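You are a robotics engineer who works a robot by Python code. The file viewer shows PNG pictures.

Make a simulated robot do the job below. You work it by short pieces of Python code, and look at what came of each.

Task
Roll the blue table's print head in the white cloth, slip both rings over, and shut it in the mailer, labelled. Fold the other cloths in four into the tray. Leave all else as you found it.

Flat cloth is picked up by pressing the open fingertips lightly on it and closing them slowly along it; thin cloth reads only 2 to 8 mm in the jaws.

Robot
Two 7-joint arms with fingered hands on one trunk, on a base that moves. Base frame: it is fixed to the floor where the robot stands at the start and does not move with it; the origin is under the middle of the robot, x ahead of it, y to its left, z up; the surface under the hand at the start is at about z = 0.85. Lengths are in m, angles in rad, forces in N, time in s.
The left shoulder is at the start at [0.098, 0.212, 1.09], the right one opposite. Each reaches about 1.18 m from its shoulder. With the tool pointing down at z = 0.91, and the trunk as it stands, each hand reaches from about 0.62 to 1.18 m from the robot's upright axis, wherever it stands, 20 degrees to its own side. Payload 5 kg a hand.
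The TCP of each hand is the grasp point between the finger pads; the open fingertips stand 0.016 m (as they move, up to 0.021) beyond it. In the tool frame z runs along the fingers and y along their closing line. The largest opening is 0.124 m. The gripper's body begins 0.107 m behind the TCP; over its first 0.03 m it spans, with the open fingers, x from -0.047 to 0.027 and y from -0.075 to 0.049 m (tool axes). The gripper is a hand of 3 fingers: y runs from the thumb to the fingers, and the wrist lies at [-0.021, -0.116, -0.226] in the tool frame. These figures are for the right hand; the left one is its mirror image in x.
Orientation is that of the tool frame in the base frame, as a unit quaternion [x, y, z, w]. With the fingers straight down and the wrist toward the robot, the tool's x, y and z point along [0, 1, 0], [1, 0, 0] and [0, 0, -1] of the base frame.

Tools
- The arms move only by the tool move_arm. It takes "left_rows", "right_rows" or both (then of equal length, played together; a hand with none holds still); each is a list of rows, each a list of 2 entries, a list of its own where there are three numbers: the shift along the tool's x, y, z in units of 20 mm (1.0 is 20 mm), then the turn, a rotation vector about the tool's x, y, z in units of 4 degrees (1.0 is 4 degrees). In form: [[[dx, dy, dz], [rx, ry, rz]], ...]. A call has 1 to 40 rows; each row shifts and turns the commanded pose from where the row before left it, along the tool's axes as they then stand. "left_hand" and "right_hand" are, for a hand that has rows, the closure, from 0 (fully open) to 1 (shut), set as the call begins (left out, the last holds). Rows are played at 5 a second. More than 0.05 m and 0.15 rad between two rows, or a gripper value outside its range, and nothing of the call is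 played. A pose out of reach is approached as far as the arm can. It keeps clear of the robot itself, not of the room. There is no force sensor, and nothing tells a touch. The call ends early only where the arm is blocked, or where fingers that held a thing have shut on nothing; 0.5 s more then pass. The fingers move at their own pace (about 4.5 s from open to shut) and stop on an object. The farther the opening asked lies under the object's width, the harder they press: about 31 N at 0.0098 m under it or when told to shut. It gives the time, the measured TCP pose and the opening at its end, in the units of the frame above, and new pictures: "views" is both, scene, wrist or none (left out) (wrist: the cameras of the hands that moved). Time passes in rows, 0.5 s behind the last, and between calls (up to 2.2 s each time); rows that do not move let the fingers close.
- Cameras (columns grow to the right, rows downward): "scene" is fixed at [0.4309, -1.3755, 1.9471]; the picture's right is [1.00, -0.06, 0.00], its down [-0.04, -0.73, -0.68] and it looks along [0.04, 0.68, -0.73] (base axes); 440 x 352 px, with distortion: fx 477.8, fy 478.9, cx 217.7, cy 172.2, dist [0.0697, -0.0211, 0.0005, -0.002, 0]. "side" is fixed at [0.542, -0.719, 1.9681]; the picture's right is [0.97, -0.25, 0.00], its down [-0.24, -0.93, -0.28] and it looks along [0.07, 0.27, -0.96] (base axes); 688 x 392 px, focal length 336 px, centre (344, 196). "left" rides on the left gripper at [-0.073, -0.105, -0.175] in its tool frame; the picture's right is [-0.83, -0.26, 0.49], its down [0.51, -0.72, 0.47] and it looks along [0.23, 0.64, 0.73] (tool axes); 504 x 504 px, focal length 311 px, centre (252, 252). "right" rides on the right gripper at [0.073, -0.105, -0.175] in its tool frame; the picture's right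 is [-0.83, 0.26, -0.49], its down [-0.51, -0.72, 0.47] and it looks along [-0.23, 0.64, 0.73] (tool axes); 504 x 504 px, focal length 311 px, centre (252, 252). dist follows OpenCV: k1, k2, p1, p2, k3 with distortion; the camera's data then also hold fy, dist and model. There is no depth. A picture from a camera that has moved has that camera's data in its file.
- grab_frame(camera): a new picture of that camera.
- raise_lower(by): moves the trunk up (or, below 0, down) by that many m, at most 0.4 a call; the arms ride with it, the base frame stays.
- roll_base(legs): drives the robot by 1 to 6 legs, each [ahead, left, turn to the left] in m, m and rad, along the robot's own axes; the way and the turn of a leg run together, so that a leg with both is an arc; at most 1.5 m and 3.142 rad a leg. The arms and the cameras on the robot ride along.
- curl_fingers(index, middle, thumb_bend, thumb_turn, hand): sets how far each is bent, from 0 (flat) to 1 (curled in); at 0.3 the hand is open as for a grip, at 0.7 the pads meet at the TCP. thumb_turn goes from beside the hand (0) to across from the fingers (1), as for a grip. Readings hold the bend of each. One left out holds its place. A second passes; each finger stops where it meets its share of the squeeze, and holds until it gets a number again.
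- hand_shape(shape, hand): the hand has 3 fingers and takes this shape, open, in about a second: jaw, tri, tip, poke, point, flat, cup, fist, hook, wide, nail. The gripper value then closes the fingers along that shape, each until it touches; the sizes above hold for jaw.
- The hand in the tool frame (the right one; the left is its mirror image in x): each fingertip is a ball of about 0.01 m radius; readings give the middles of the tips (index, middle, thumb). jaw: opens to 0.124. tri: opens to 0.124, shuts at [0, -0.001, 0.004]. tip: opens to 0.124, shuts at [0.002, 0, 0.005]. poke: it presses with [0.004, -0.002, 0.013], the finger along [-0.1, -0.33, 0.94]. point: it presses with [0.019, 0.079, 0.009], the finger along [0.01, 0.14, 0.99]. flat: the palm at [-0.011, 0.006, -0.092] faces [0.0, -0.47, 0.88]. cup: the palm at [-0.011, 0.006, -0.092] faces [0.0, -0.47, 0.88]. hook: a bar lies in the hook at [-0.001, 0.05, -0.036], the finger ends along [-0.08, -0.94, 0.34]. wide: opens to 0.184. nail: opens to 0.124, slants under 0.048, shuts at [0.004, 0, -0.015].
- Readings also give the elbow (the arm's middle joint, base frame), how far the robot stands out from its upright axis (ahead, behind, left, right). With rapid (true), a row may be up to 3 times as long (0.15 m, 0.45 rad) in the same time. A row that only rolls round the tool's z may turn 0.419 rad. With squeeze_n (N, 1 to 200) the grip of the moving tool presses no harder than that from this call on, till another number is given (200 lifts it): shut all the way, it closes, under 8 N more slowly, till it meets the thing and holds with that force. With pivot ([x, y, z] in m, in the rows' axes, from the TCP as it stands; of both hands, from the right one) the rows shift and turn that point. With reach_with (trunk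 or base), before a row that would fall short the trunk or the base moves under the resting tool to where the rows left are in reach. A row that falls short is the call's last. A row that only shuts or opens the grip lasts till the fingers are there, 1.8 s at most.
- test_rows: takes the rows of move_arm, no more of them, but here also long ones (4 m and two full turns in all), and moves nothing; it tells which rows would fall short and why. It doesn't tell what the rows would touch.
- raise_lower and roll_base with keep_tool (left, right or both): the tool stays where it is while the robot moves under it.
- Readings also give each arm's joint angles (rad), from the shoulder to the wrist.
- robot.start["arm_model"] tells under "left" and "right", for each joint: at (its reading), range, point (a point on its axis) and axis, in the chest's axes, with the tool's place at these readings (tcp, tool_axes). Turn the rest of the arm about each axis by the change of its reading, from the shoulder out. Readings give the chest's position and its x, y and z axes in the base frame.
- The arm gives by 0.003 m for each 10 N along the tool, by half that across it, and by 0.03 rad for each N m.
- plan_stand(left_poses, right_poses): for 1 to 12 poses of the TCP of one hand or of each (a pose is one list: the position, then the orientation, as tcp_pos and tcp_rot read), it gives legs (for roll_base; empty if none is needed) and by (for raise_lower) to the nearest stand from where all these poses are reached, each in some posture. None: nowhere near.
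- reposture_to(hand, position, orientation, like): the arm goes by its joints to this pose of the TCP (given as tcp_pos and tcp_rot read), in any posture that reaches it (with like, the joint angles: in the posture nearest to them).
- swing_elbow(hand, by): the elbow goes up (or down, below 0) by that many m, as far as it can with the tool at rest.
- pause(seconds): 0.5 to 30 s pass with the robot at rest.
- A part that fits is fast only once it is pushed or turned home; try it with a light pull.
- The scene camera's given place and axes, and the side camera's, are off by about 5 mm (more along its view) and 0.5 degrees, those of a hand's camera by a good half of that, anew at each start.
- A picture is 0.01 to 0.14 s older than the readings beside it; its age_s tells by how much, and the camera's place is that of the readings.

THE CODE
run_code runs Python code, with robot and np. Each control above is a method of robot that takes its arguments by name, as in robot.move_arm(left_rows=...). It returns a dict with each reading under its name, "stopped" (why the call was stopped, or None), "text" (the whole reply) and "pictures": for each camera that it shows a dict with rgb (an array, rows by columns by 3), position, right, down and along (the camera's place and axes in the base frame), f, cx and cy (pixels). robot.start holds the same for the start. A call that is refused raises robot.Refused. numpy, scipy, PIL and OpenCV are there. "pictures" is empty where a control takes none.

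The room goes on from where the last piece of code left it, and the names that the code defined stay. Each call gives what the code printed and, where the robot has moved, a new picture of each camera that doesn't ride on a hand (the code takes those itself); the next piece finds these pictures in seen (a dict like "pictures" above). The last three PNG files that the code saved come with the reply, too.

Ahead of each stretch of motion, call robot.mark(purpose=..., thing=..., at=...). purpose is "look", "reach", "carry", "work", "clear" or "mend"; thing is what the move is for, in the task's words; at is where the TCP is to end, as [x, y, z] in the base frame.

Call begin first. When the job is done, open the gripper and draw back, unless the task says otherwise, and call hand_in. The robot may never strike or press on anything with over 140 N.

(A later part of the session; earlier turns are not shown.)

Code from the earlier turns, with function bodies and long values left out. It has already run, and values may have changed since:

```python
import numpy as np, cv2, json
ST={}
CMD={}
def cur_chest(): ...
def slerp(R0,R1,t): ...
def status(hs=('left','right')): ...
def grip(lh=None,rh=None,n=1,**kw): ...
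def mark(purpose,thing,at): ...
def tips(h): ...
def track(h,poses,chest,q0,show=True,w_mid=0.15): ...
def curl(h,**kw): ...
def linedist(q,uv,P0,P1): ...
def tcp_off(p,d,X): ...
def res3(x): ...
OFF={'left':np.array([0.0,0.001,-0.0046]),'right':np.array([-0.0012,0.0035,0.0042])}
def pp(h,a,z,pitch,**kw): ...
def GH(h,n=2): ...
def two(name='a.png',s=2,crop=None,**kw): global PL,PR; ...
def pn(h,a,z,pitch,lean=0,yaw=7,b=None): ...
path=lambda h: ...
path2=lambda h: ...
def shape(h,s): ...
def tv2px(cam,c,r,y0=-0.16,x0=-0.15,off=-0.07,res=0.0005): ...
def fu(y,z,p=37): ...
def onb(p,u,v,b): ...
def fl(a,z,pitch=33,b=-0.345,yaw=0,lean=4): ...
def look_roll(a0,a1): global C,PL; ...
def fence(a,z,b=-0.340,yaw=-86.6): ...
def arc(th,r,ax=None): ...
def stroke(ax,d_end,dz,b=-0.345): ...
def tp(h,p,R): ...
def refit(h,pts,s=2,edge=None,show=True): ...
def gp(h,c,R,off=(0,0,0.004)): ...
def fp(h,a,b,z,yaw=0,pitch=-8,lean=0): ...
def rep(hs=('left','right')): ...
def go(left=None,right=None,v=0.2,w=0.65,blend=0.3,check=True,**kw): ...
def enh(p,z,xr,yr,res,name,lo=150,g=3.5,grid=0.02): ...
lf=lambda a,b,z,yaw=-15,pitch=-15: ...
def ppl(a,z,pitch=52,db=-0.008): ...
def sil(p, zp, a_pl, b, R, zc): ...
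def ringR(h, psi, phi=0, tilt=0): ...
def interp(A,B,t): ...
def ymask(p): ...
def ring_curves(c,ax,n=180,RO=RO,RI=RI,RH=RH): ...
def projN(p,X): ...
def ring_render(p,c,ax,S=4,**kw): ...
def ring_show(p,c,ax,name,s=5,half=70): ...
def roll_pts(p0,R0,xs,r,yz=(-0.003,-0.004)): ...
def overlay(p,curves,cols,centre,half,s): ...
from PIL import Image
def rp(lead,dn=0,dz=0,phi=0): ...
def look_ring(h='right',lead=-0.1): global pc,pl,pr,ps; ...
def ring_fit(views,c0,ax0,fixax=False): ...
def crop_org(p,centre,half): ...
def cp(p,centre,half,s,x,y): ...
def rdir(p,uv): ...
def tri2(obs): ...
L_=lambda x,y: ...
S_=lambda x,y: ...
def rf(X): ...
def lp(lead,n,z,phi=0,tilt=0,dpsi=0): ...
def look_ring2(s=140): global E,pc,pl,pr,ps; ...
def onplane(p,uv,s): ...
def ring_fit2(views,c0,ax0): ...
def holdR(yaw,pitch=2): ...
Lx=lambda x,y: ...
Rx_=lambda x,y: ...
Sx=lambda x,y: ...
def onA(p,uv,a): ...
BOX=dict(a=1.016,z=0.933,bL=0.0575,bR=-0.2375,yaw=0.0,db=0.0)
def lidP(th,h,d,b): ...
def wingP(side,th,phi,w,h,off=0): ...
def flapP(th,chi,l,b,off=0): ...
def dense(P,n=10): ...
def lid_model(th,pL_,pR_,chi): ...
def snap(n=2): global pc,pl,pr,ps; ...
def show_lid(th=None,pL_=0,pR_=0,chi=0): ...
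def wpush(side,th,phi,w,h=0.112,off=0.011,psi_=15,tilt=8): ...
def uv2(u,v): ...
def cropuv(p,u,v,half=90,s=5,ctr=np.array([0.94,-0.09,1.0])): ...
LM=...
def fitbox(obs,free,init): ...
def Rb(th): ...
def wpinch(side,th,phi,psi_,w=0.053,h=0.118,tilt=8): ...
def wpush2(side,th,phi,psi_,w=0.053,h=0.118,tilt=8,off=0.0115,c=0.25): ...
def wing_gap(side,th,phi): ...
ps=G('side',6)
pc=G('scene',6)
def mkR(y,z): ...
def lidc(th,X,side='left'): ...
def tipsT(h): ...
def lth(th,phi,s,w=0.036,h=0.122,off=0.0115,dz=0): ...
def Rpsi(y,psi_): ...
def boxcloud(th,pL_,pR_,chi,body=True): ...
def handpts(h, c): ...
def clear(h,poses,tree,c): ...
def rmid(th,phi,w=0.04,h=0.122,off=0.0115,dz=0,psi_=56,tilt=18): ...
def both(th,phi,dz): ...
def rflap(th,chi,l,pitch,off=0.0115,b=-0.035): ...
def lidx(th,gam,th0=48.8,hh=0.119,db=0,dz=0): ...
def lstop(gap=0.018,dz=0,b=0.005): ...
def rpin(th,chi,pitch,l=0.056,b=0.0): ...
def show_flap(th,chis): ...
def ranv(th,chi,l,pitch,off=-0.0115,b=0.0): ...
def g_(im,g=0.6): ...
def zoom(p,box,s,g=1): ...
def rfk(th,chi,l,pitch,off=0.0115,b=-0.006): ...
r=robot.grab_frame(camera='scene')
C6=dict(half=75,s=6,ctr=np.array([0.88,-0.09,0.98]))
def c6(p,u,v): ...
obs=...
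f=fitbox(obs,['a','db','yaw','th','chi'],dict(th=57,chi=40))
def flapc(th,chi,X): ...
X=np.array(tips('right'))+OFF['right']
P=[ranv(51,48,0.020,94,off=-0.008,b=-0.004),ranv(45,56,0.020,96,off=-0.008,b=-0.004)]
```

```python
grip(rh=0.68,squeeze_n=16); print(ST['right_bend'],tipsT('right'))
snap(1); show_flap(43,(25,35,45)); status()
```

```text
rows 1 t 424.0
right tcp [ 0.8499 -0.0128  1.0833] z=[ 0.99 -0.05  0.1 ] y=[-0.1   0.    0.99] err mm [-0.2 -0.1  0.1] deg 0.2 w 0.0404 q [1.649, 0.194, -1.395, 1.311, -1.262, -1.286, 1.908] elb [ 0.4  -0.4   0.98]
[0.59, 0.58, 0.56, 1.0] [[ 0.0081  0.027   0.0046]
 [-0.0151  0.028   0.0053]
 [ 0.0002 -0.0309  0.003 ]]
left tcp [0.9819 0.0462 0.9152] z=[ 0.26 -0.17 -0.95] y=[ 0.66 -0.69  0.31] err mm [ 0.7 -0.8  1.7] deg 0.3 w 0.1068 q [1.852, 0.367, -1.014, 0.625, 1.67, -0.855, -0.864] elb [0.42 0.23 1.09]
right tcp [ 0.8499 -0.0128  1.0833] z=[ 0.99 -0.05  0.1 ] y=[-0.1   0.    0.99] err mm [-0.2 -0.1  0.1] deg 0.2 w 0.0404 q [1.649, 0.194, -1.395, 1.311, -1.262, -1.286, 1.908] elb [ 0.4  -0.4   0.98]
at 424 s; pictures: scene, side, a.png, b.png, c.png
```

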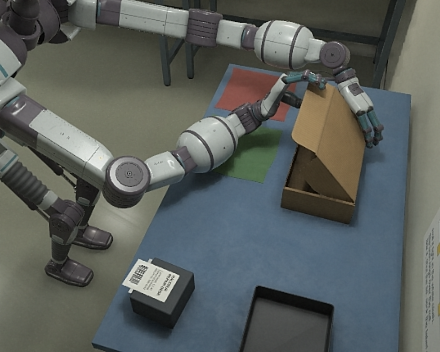

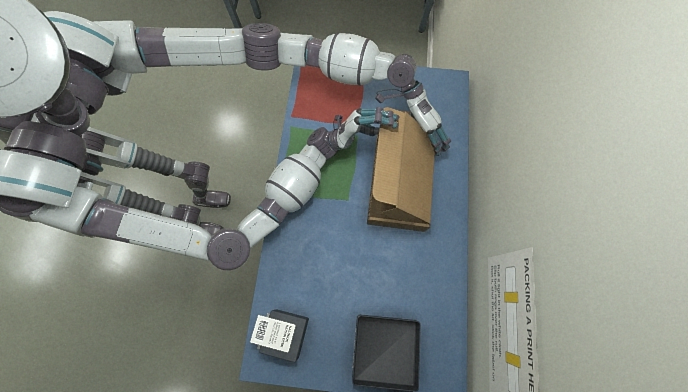

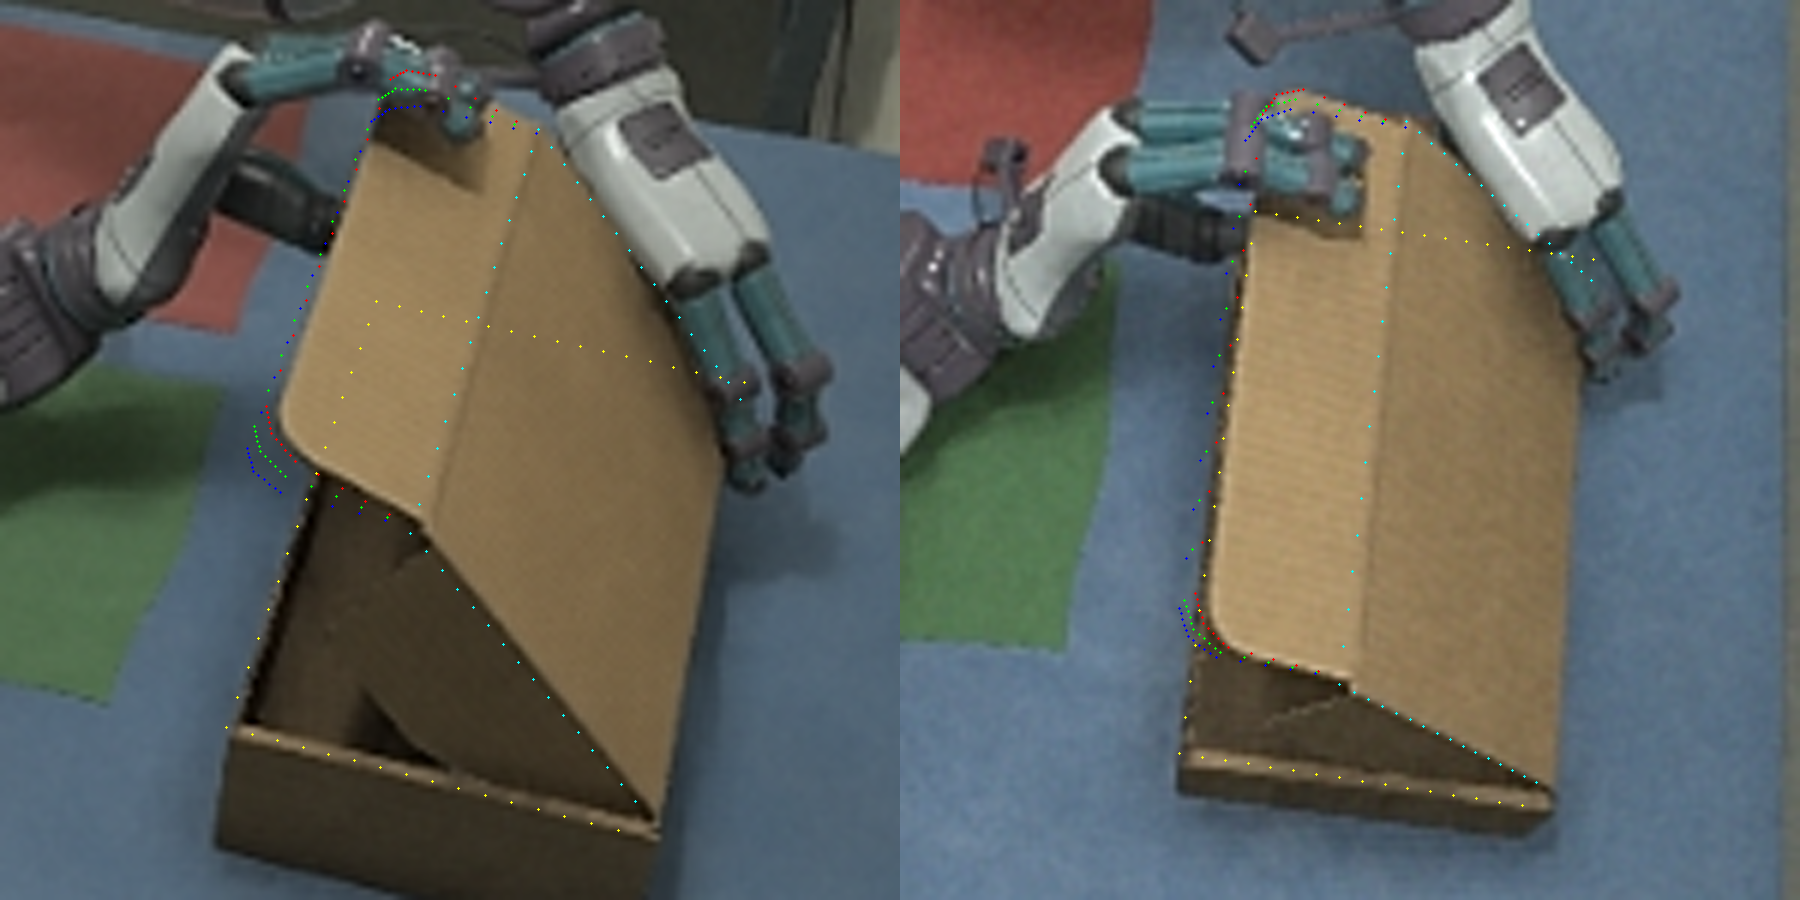

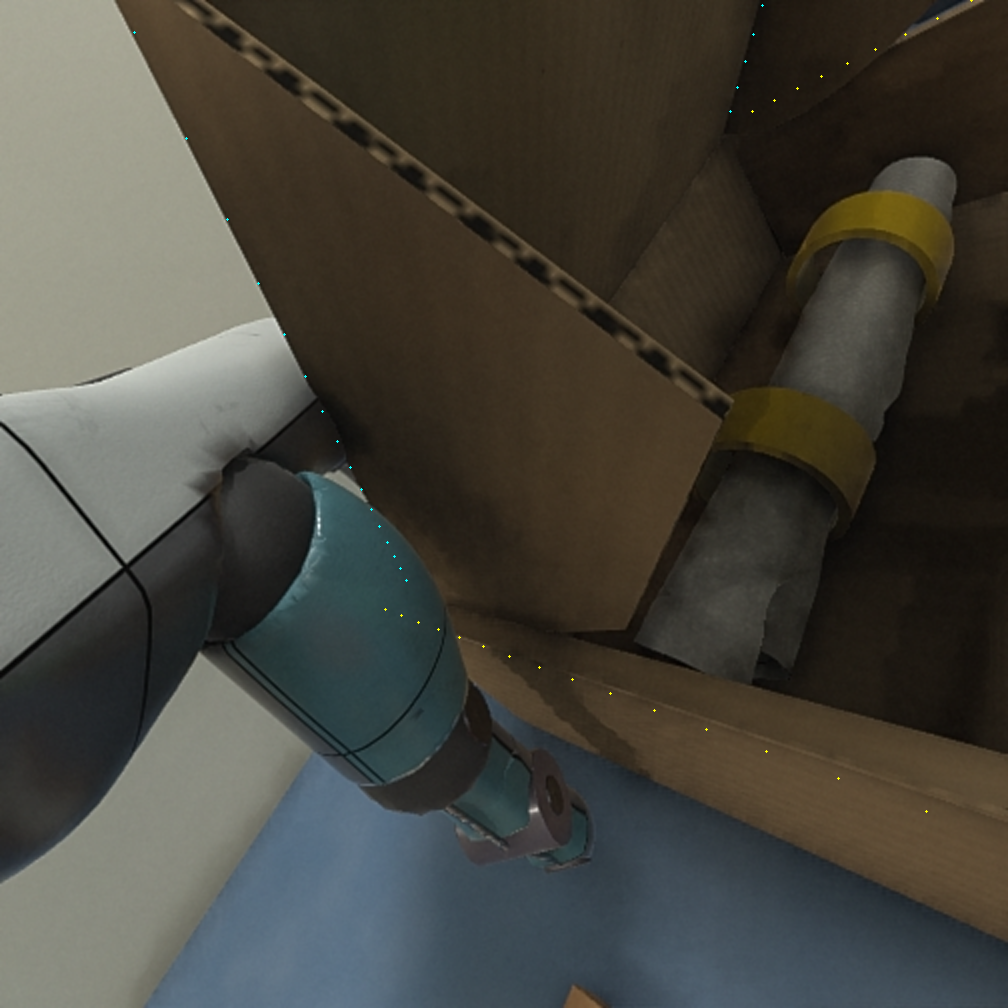

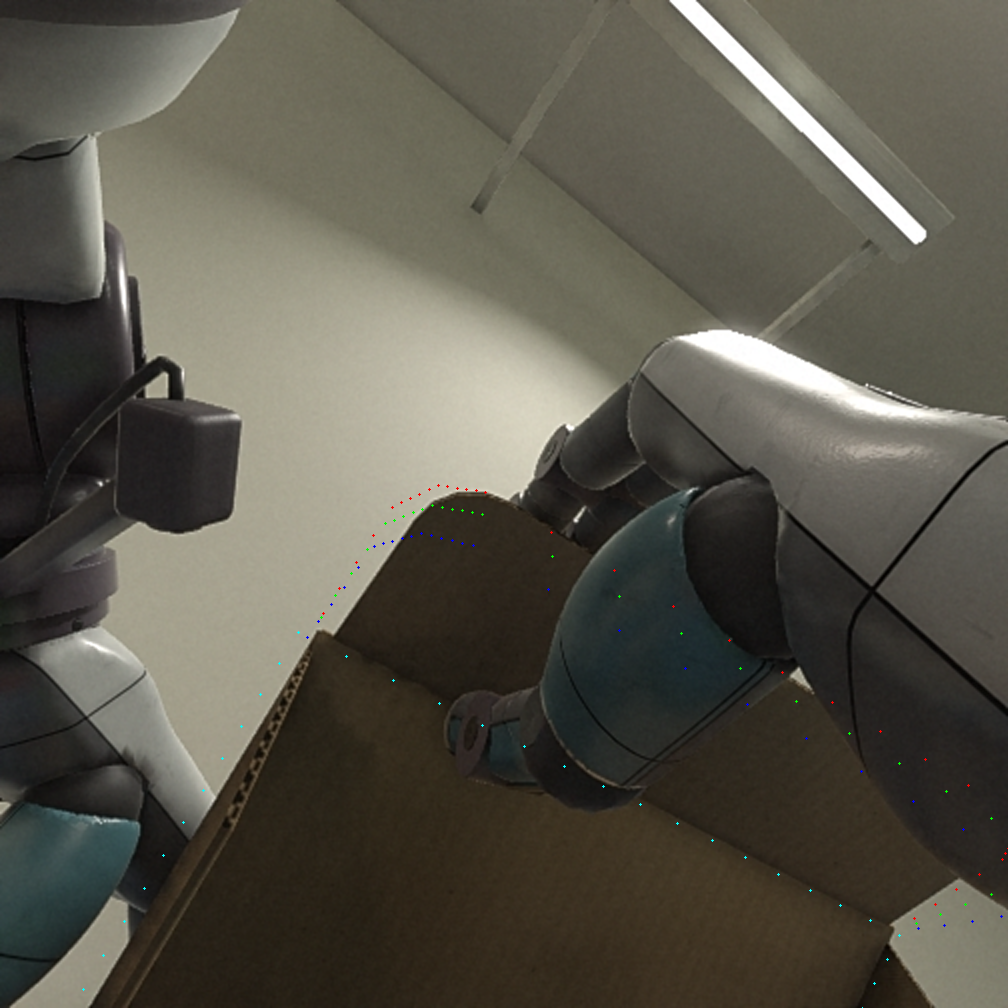

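```python
obs=[(pc,'lR',c6(pc,425,528)),(ps,'lR',c6(ps,1352,691)),(pc,'lL',c6(pc,540,128)),(ps,'lL',c6(ps,1405,120)),(pc,'bR',c6(pc,216,845)),(pc,'oR',c6(pc,659,836)),(ps,'oR',c6(ps,1553,808)),(ps,'cR',c6(ps,1183,757)),(pc,'tR',c6(pc,284,432)),(ps,'tR',c6(ps,1213,628))]
f=fitbox(obs,['a','db','yaw','th','chi'],dict(th=43,chi=22))
BOX.update({k:f[k] for k in('a','db','yaw')})
P=[rpin(43.5,25,91,l=0.065,b=-0.004)]
print(np.round(P[0][0]-CMD['right'][0],4), clear('right',[(CMD['right'][0]+(P[0][0]-CMD['right'][0])*s,slerp(CMD['right'][1],P[0][1],s)) for s in(0,0.33,0.66,1)],boxcloud(f['th'],90,90,f['chi']),0.7))
mark('reach','mailer tuck flap',P[0][0])
go(right=P,v=0.04,w=0.2)
grip(rh=1,squeeze_n=18); print(ST['right_bend'],tipsT('right'))
if ST['right_width']>0.012: grip(rh=1,n=2)
snap(1); show_flap(43.5,(25,35,45)); print(flapc(43.5,25,np.array(tips('right'))+OFF['right']))
```

```text
{'a': np.float64(1.0051), 'db': np.float64(-0.0094), 'yaw': np.float64(-1.8724), 'th': np.float64(41.7348), 'chi': np.float64(25.6784)} res mm [-0.7  2.1 -0.3 -1.7 -0.4 -1.   1.   0.  -1.4  0.6 -0.8 -0.2  1.1 -0.4
  0.5  0.2 -0.3  0.6  1.  -0.1]
[-0.0367  0.0016  0.0054] [(11, 24), (12, 17), (12, 14), (9, 0)]
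rows 7 t 425.8
right tcp [ 0.8129 -0.0119  1.0887] z=[ 1.   -0.03  0.01] y=[-0.01 -0.    1.  ] err mm [-0.4 -0.8  0.1] deg 0.4 w 0.041 q [1.627, 0.25, -1.37, 1.494, -1.159, -1.276, 1.772] elb [ 0.39 -0.42  0.97]
rows 1 t 428.3
right tcp [ 0.8134 -0.0116  1.0887] z=[ 1.   -0.03  0.02] y=[-0.02 -0.    1.  ] err mm [ 0.  -0.6  0.1] deg 0.2 w 0.0082 q [1.627, 0.248, -1.37, 1.492, -1.159, -1.276, 1.773] elb [ 0.39 -0.42  0.97]
[0.68, 0.68, 0.72, 1.0] [[ 0.008   0.0138  0.0039]
 [-0.0149  0.0147  0.0023]
 [-0.0001 -0.0054  0.0019]]
[[ 0.0709  0.0127]
 [ 0.0726  0.0129]
 [ 0.0653 -0.0058]]
at 428 s; pictures: scene, side, a.png, b.png, c.png
```

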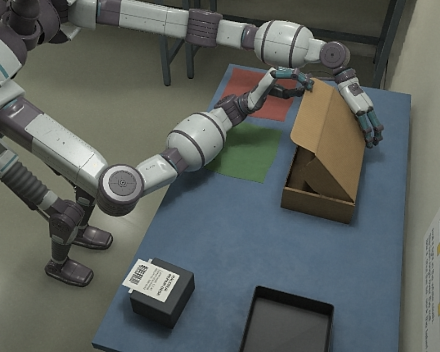

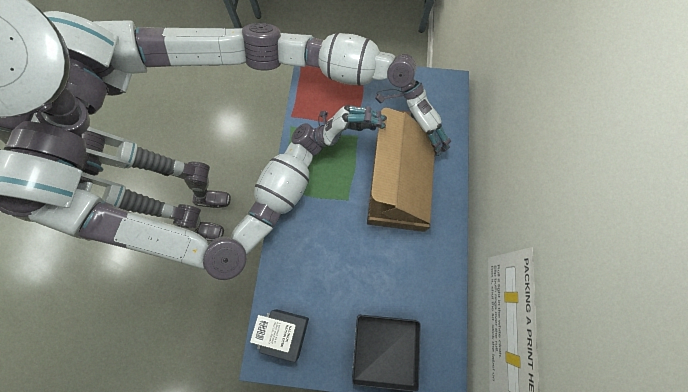

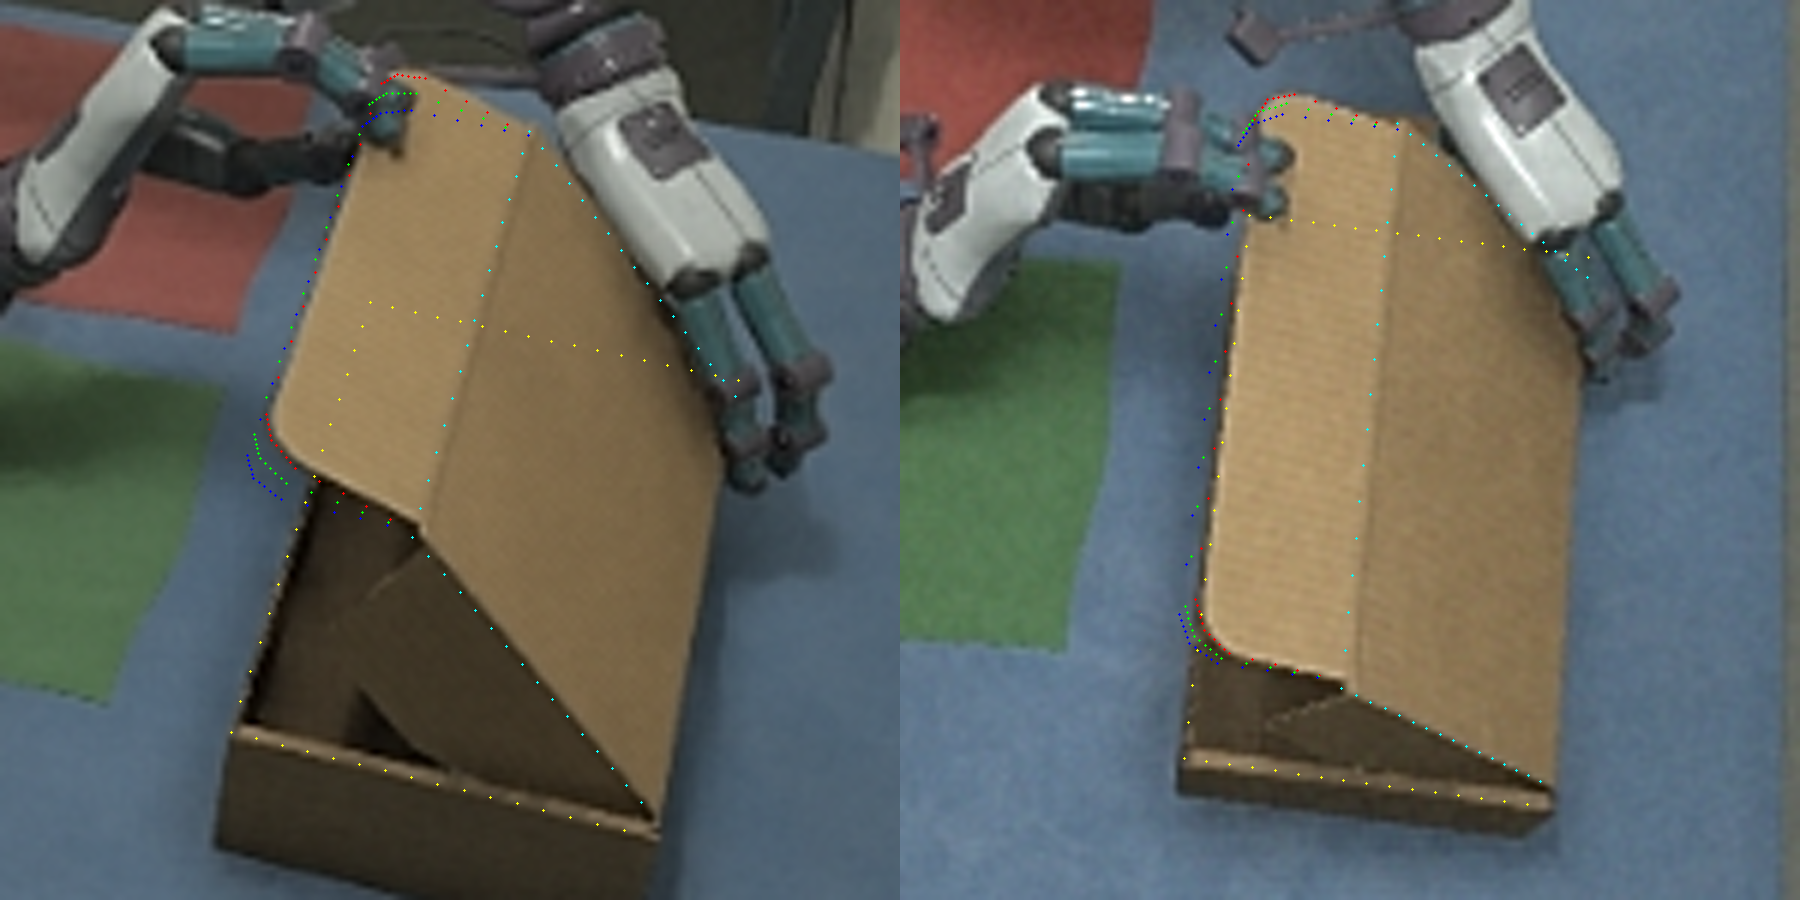

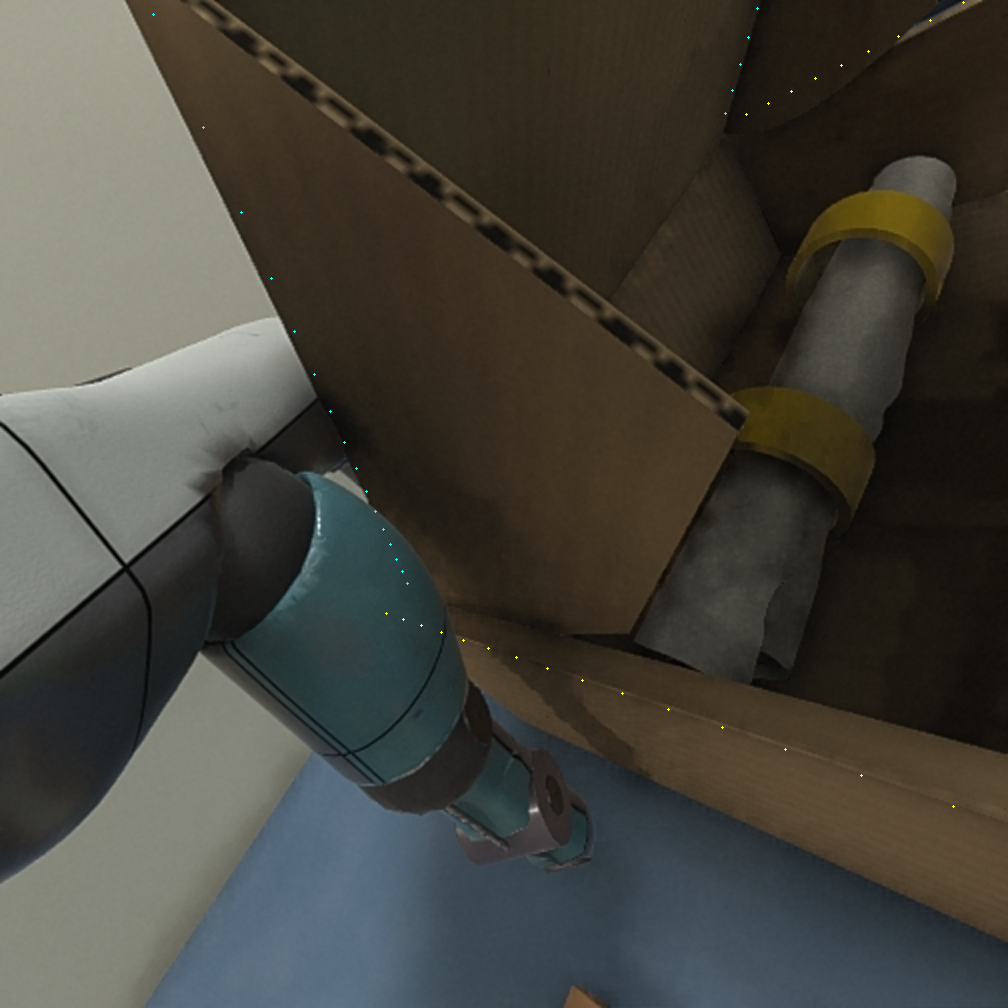

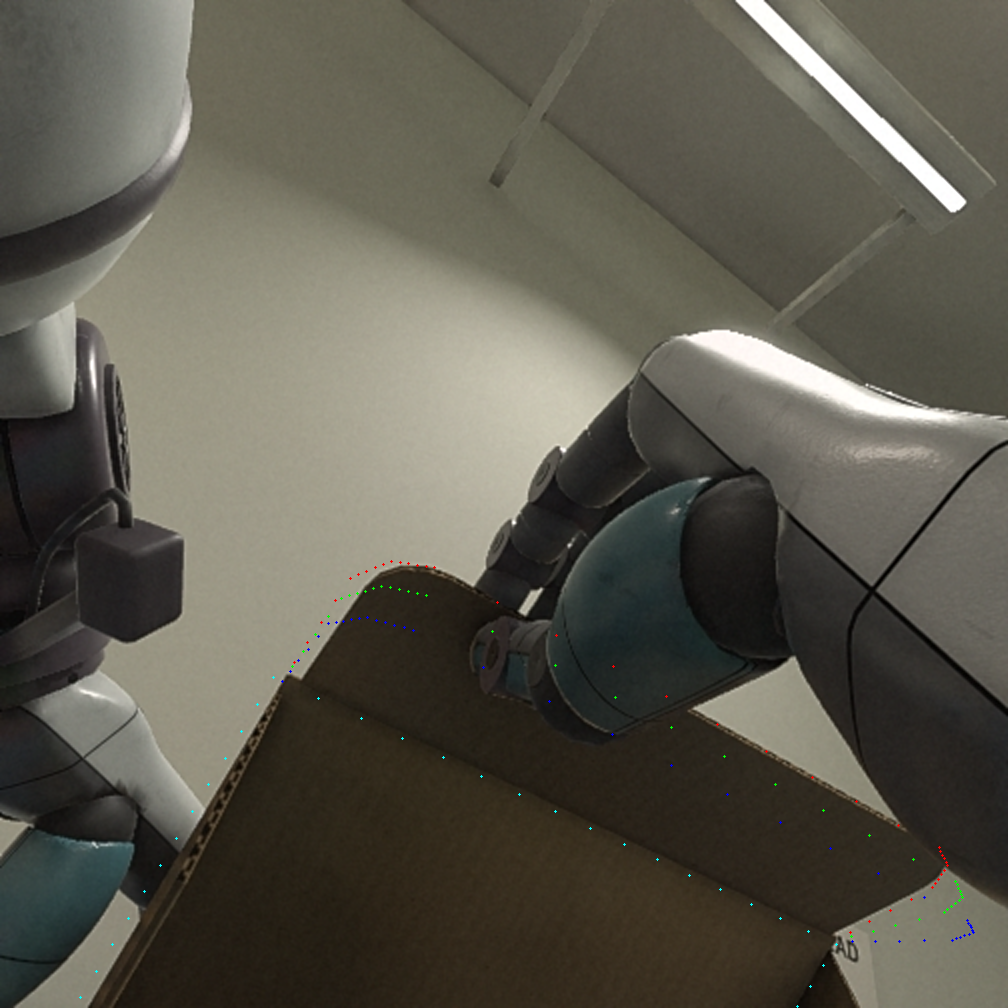

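```python
P=[rpin(43.5,40,94,l=0.064,b=-0.004),rpin(43.5,55,93,l=0.063,b=-0.004),rpin(43.5,71,89,l=0.062,b=-0.004)]
track('right',P,cur_chest(),q0=ST['right_joint angles'])
mark('work','mailer tuck flap',P[-1][0])
go(right=P,v=0.025,w=0.15); print(ST['right_bend'],tipsT('right'))
snap(1); show_flap(45,(50,60,70)); print(flapc(45,65,np.array(tips('right'))+OFF['right'])); status()
```

```text
r [ 0.81 -0.01  1.07] err 0.000 q [ 1.59  0.23 -1.37  1.45 -1.26 -1.29  1.82] marg 0.64 j2 elb [ 0.39 -0.42  0.96] wr [ 0.59 -0.03  0.94]
r [ 0.81 -0.01  1.06] err 0.000 q [ 1.56  0.23 -1.35  1.44 -1.28 -1.27  1.83] marg 0.63 j2 elb [ 0.38 -0.41  0.94] wr [ 0.59 -0.03  0.93]
r [ 0.82 -0.01  1.04] err 0.000 q [ 1.53  0.22 -1.31  1.44 -1.24 -1.23  1.79] marg 0.62 j2 elb [ 0.37 -0.41  0.93] wr [ 0.59 -0.03  0.93]
rows 12 t 431.2
right tcp [ 0.8134 -0.0103  1.0422] z=[ 1.   -0.03 -0.01] y=[ 0.01 -0.    1.  ] err mm [-4.   0.9  3. ] deg 0.5 w 0.007 q [1.585, 0.236, -1.389, 1.449, -1.185, -1.286, 1.813] elb [ 0.38 -0.42  0.95]
[0.69, 0.68, 0.71, 1.0] [[ 0.008   0.0138  0.0039]
 [-0.0152  0.0132  0.0027]
 [ 0.0008 -0.0049  0.0012]]
[[ 0.0557  0.0146]
 [ 0.0571  0.0144]
 [ 0.0648 -0.002 ]]
left tcp [0.9817 0.0458 0.9161] z=[ 0.26 -0.17 -0.95] y=[ 0.66 -0.69  0.3 ] err mm [ 0.5 -1.2  2.6] deg 0.2 w 0.1072 q [1.854, 0.365, -1.016, 0.621, 1.669, -0.855, -0.86] elb [0.42 0.23 1.09]
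right tcp [ 0.8134 -0.0103  1.0422] z=[ 1.   -0.03 -0.01] y=[ 0.01 -0.    1.  ] err mm [-4.   0.9  3. ] deg 0.5 w 0.007 q [1.585, 0.236, -1.389, 1.449, -1.185, -1.286, 1.813] elb [ 0.38 -0.42  0.95]
at 431 s; pictures: scene, side, a.png, b.png, c.png
```

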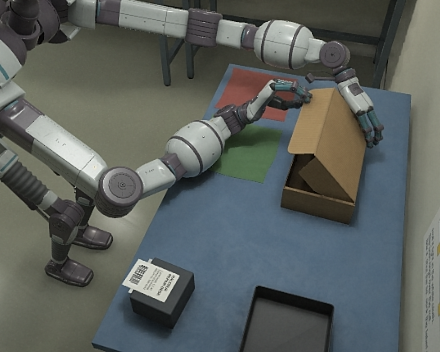

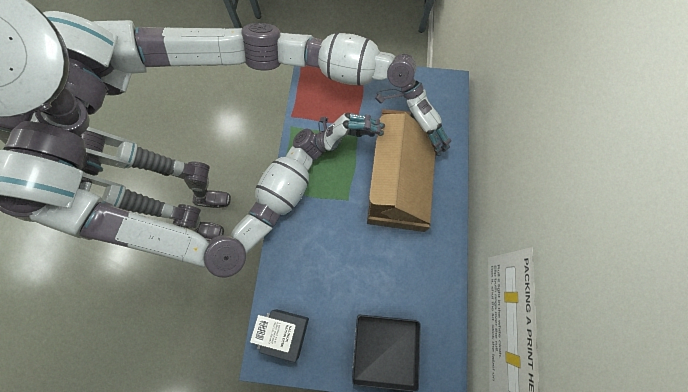

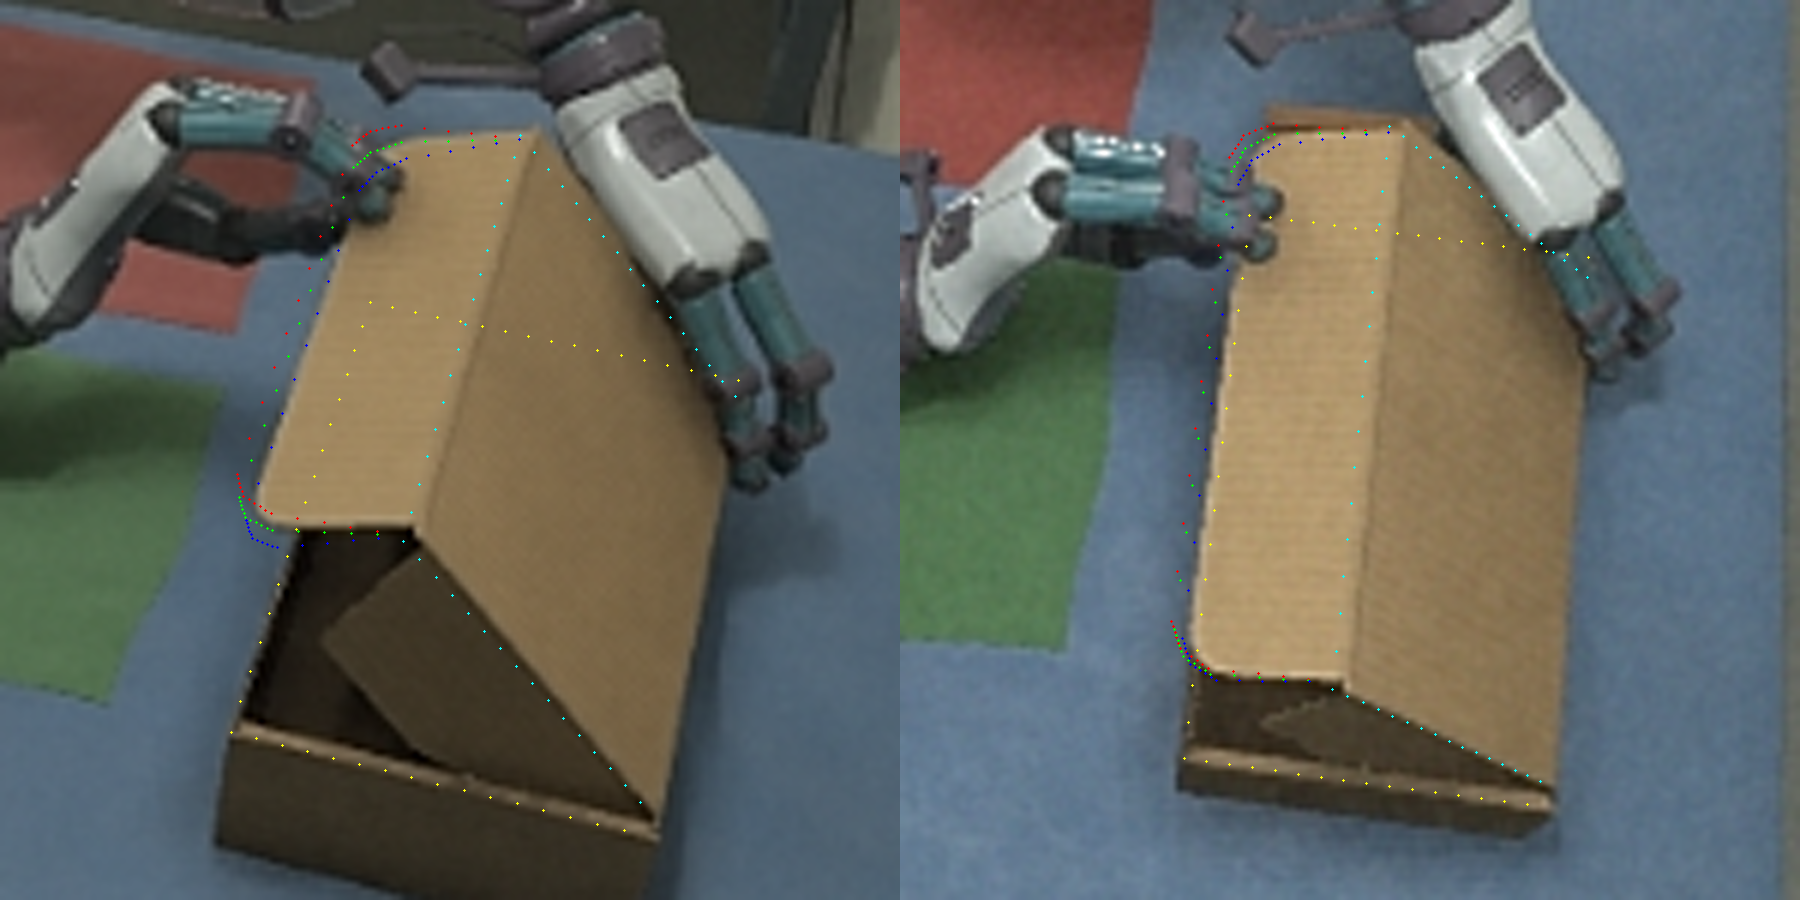

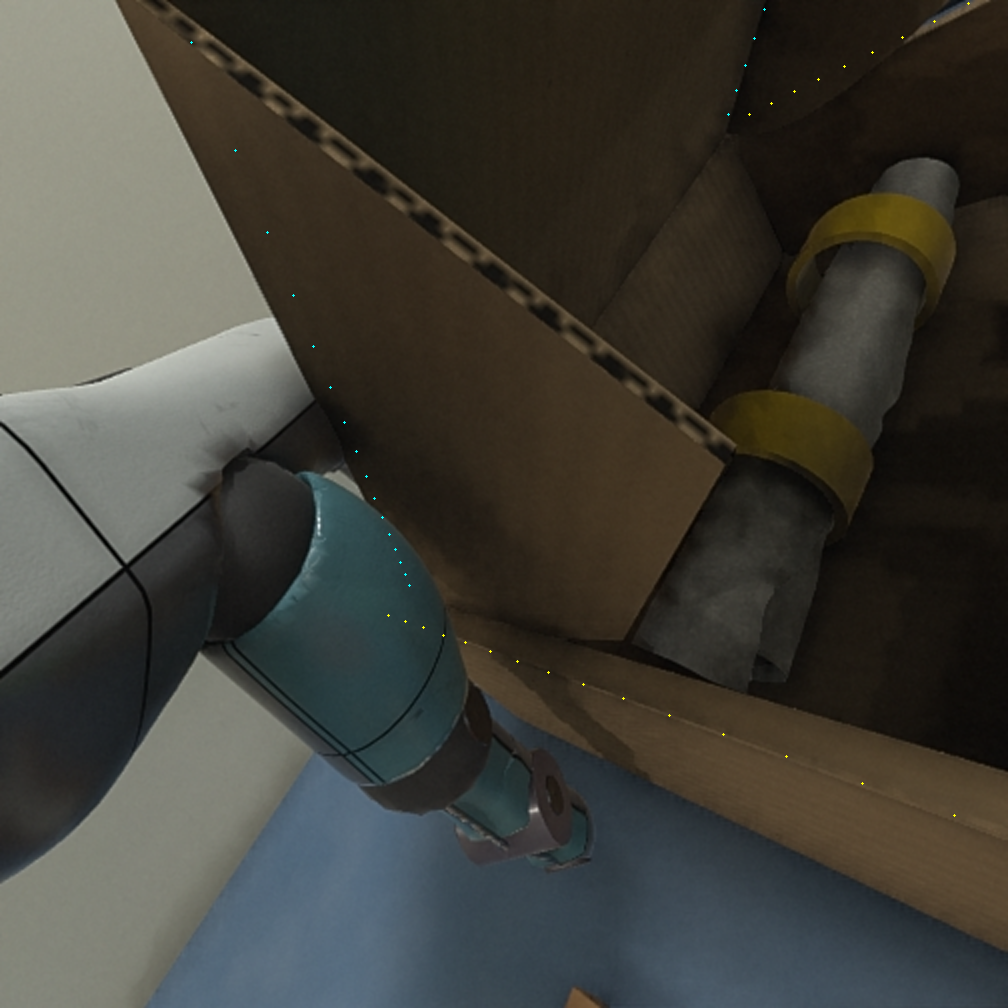

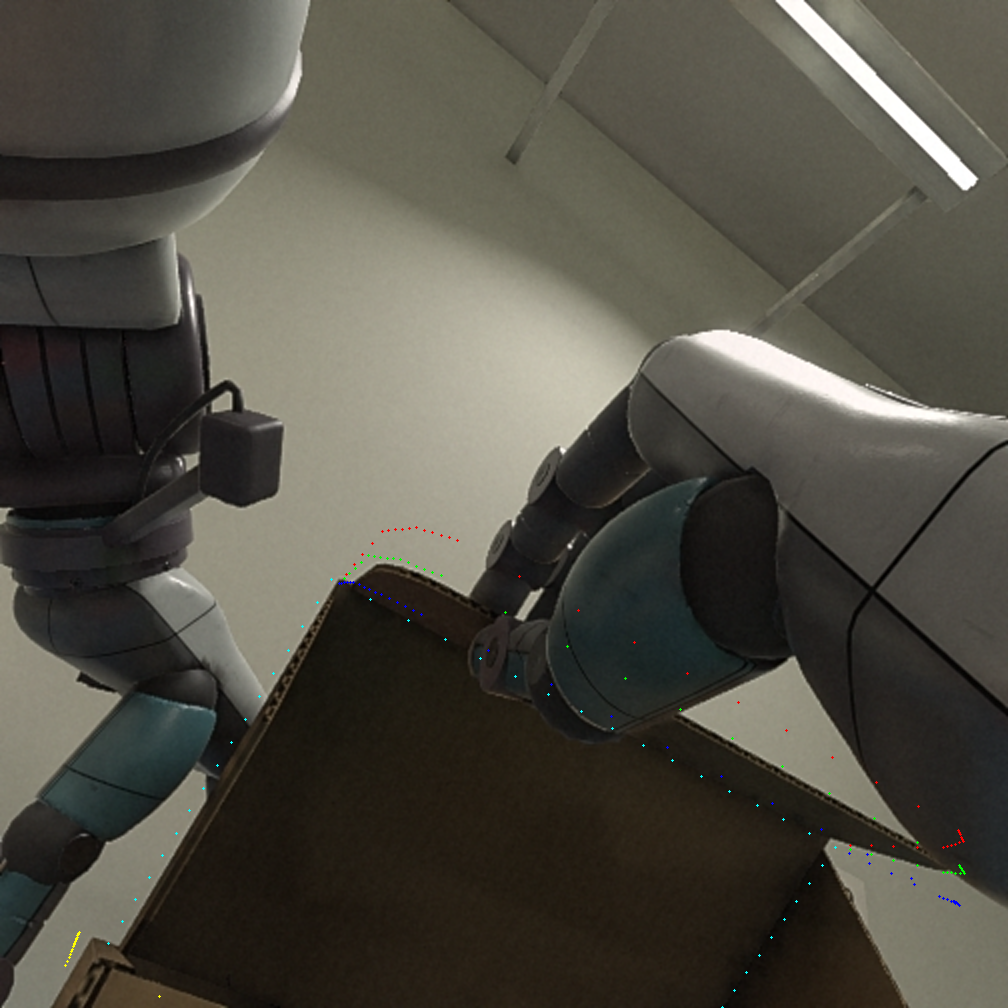

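```python
P=[rpin(43.5,82,87,l=0.062,b=-0.004),rpin(43,92,85,l=0.062,b=-0.004)]
track('right',P,cur_chest(),q0=ST['right_joint angles'])
mark('work','mailer tuck flap',P[-1][0])
go(right=P,v=0.025,w=0.15); print(ST['right_bend'],tipsT('right'))
snap(1); show_flap(43.5,(75,85,95)); print(flapc(43.5,85,np.array(tips('right'))+OFF['right'])); status()
```

```text
r [ 0.82 -0.01  1.03] err 0.000 q [ 1.56  0.23 -1.35  1.43 -1.17 -1.25  1.8 ] marg 0.63 j2 elb [ 0.38 -0.41  0.95] wr [ 0.59 -0.03  0.93]
r [ 0.83 -0.01  1.02] err 0.000 q [ 1.54  0.22 -1.32  1.42 -1.16 -1.21  1.79] marg 0.62 j2 elb [ 0.38 -0.41  0.94] wr [ 0.6  -0.03  0.93]
rows 6 t 433.0
right tcp [ 0.8256 -0.0104  1.0277] z=[ 1.   -0.03 -0.06] y=[ 0.06 -0.    1.  ] err mm [-5.6  1.2  5.2] deg 1.5 w 0.008 q [1.588, 0.229, -1.389, 1.424, -1.138, -1.267, 1.813] elb [ 0.39 -0.41  0.95]
[0.69, 0.66, 0.7, 1.0] [[ 0.0086  0.0133  0.0039]
 [-0.0162  0.0165  0.0034]
 [-0.0005 -0.0106  0.0031]]
[[ 0.0526  0.0111]
 [ 0.0509  0.0138]
 [ 0.0692 -0.0062]]
left tcp [0.9822 0.046  0.9159] z=[ 0.25 -0.16 -0.95] y=[ 0.67 -0.68  0.3 ] err mm [ 1.  -0.9  2.4] deg 0.6 w 0.105 q [1.859, 0.361, -1.019, 0.614, 1.665, -0.857, -0.852] elb [0.42 0.22 1.09]
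right tcp [ 0.8256 -0.0104  1.0277] z=[ 1.   -0.03 -0.06] y=[ 0.06 -0.    1.  ] err mm [-5.6  1.2  5.2] deg 1.5 w 0.008 q [1.588, 0.229, -1.389, 1.424, -1.138, -1.267, 1.813] elb [ 0.39 -0.41  0.95]
at 433 s; pictures: scene, side, a.png, b.png, c.png
```

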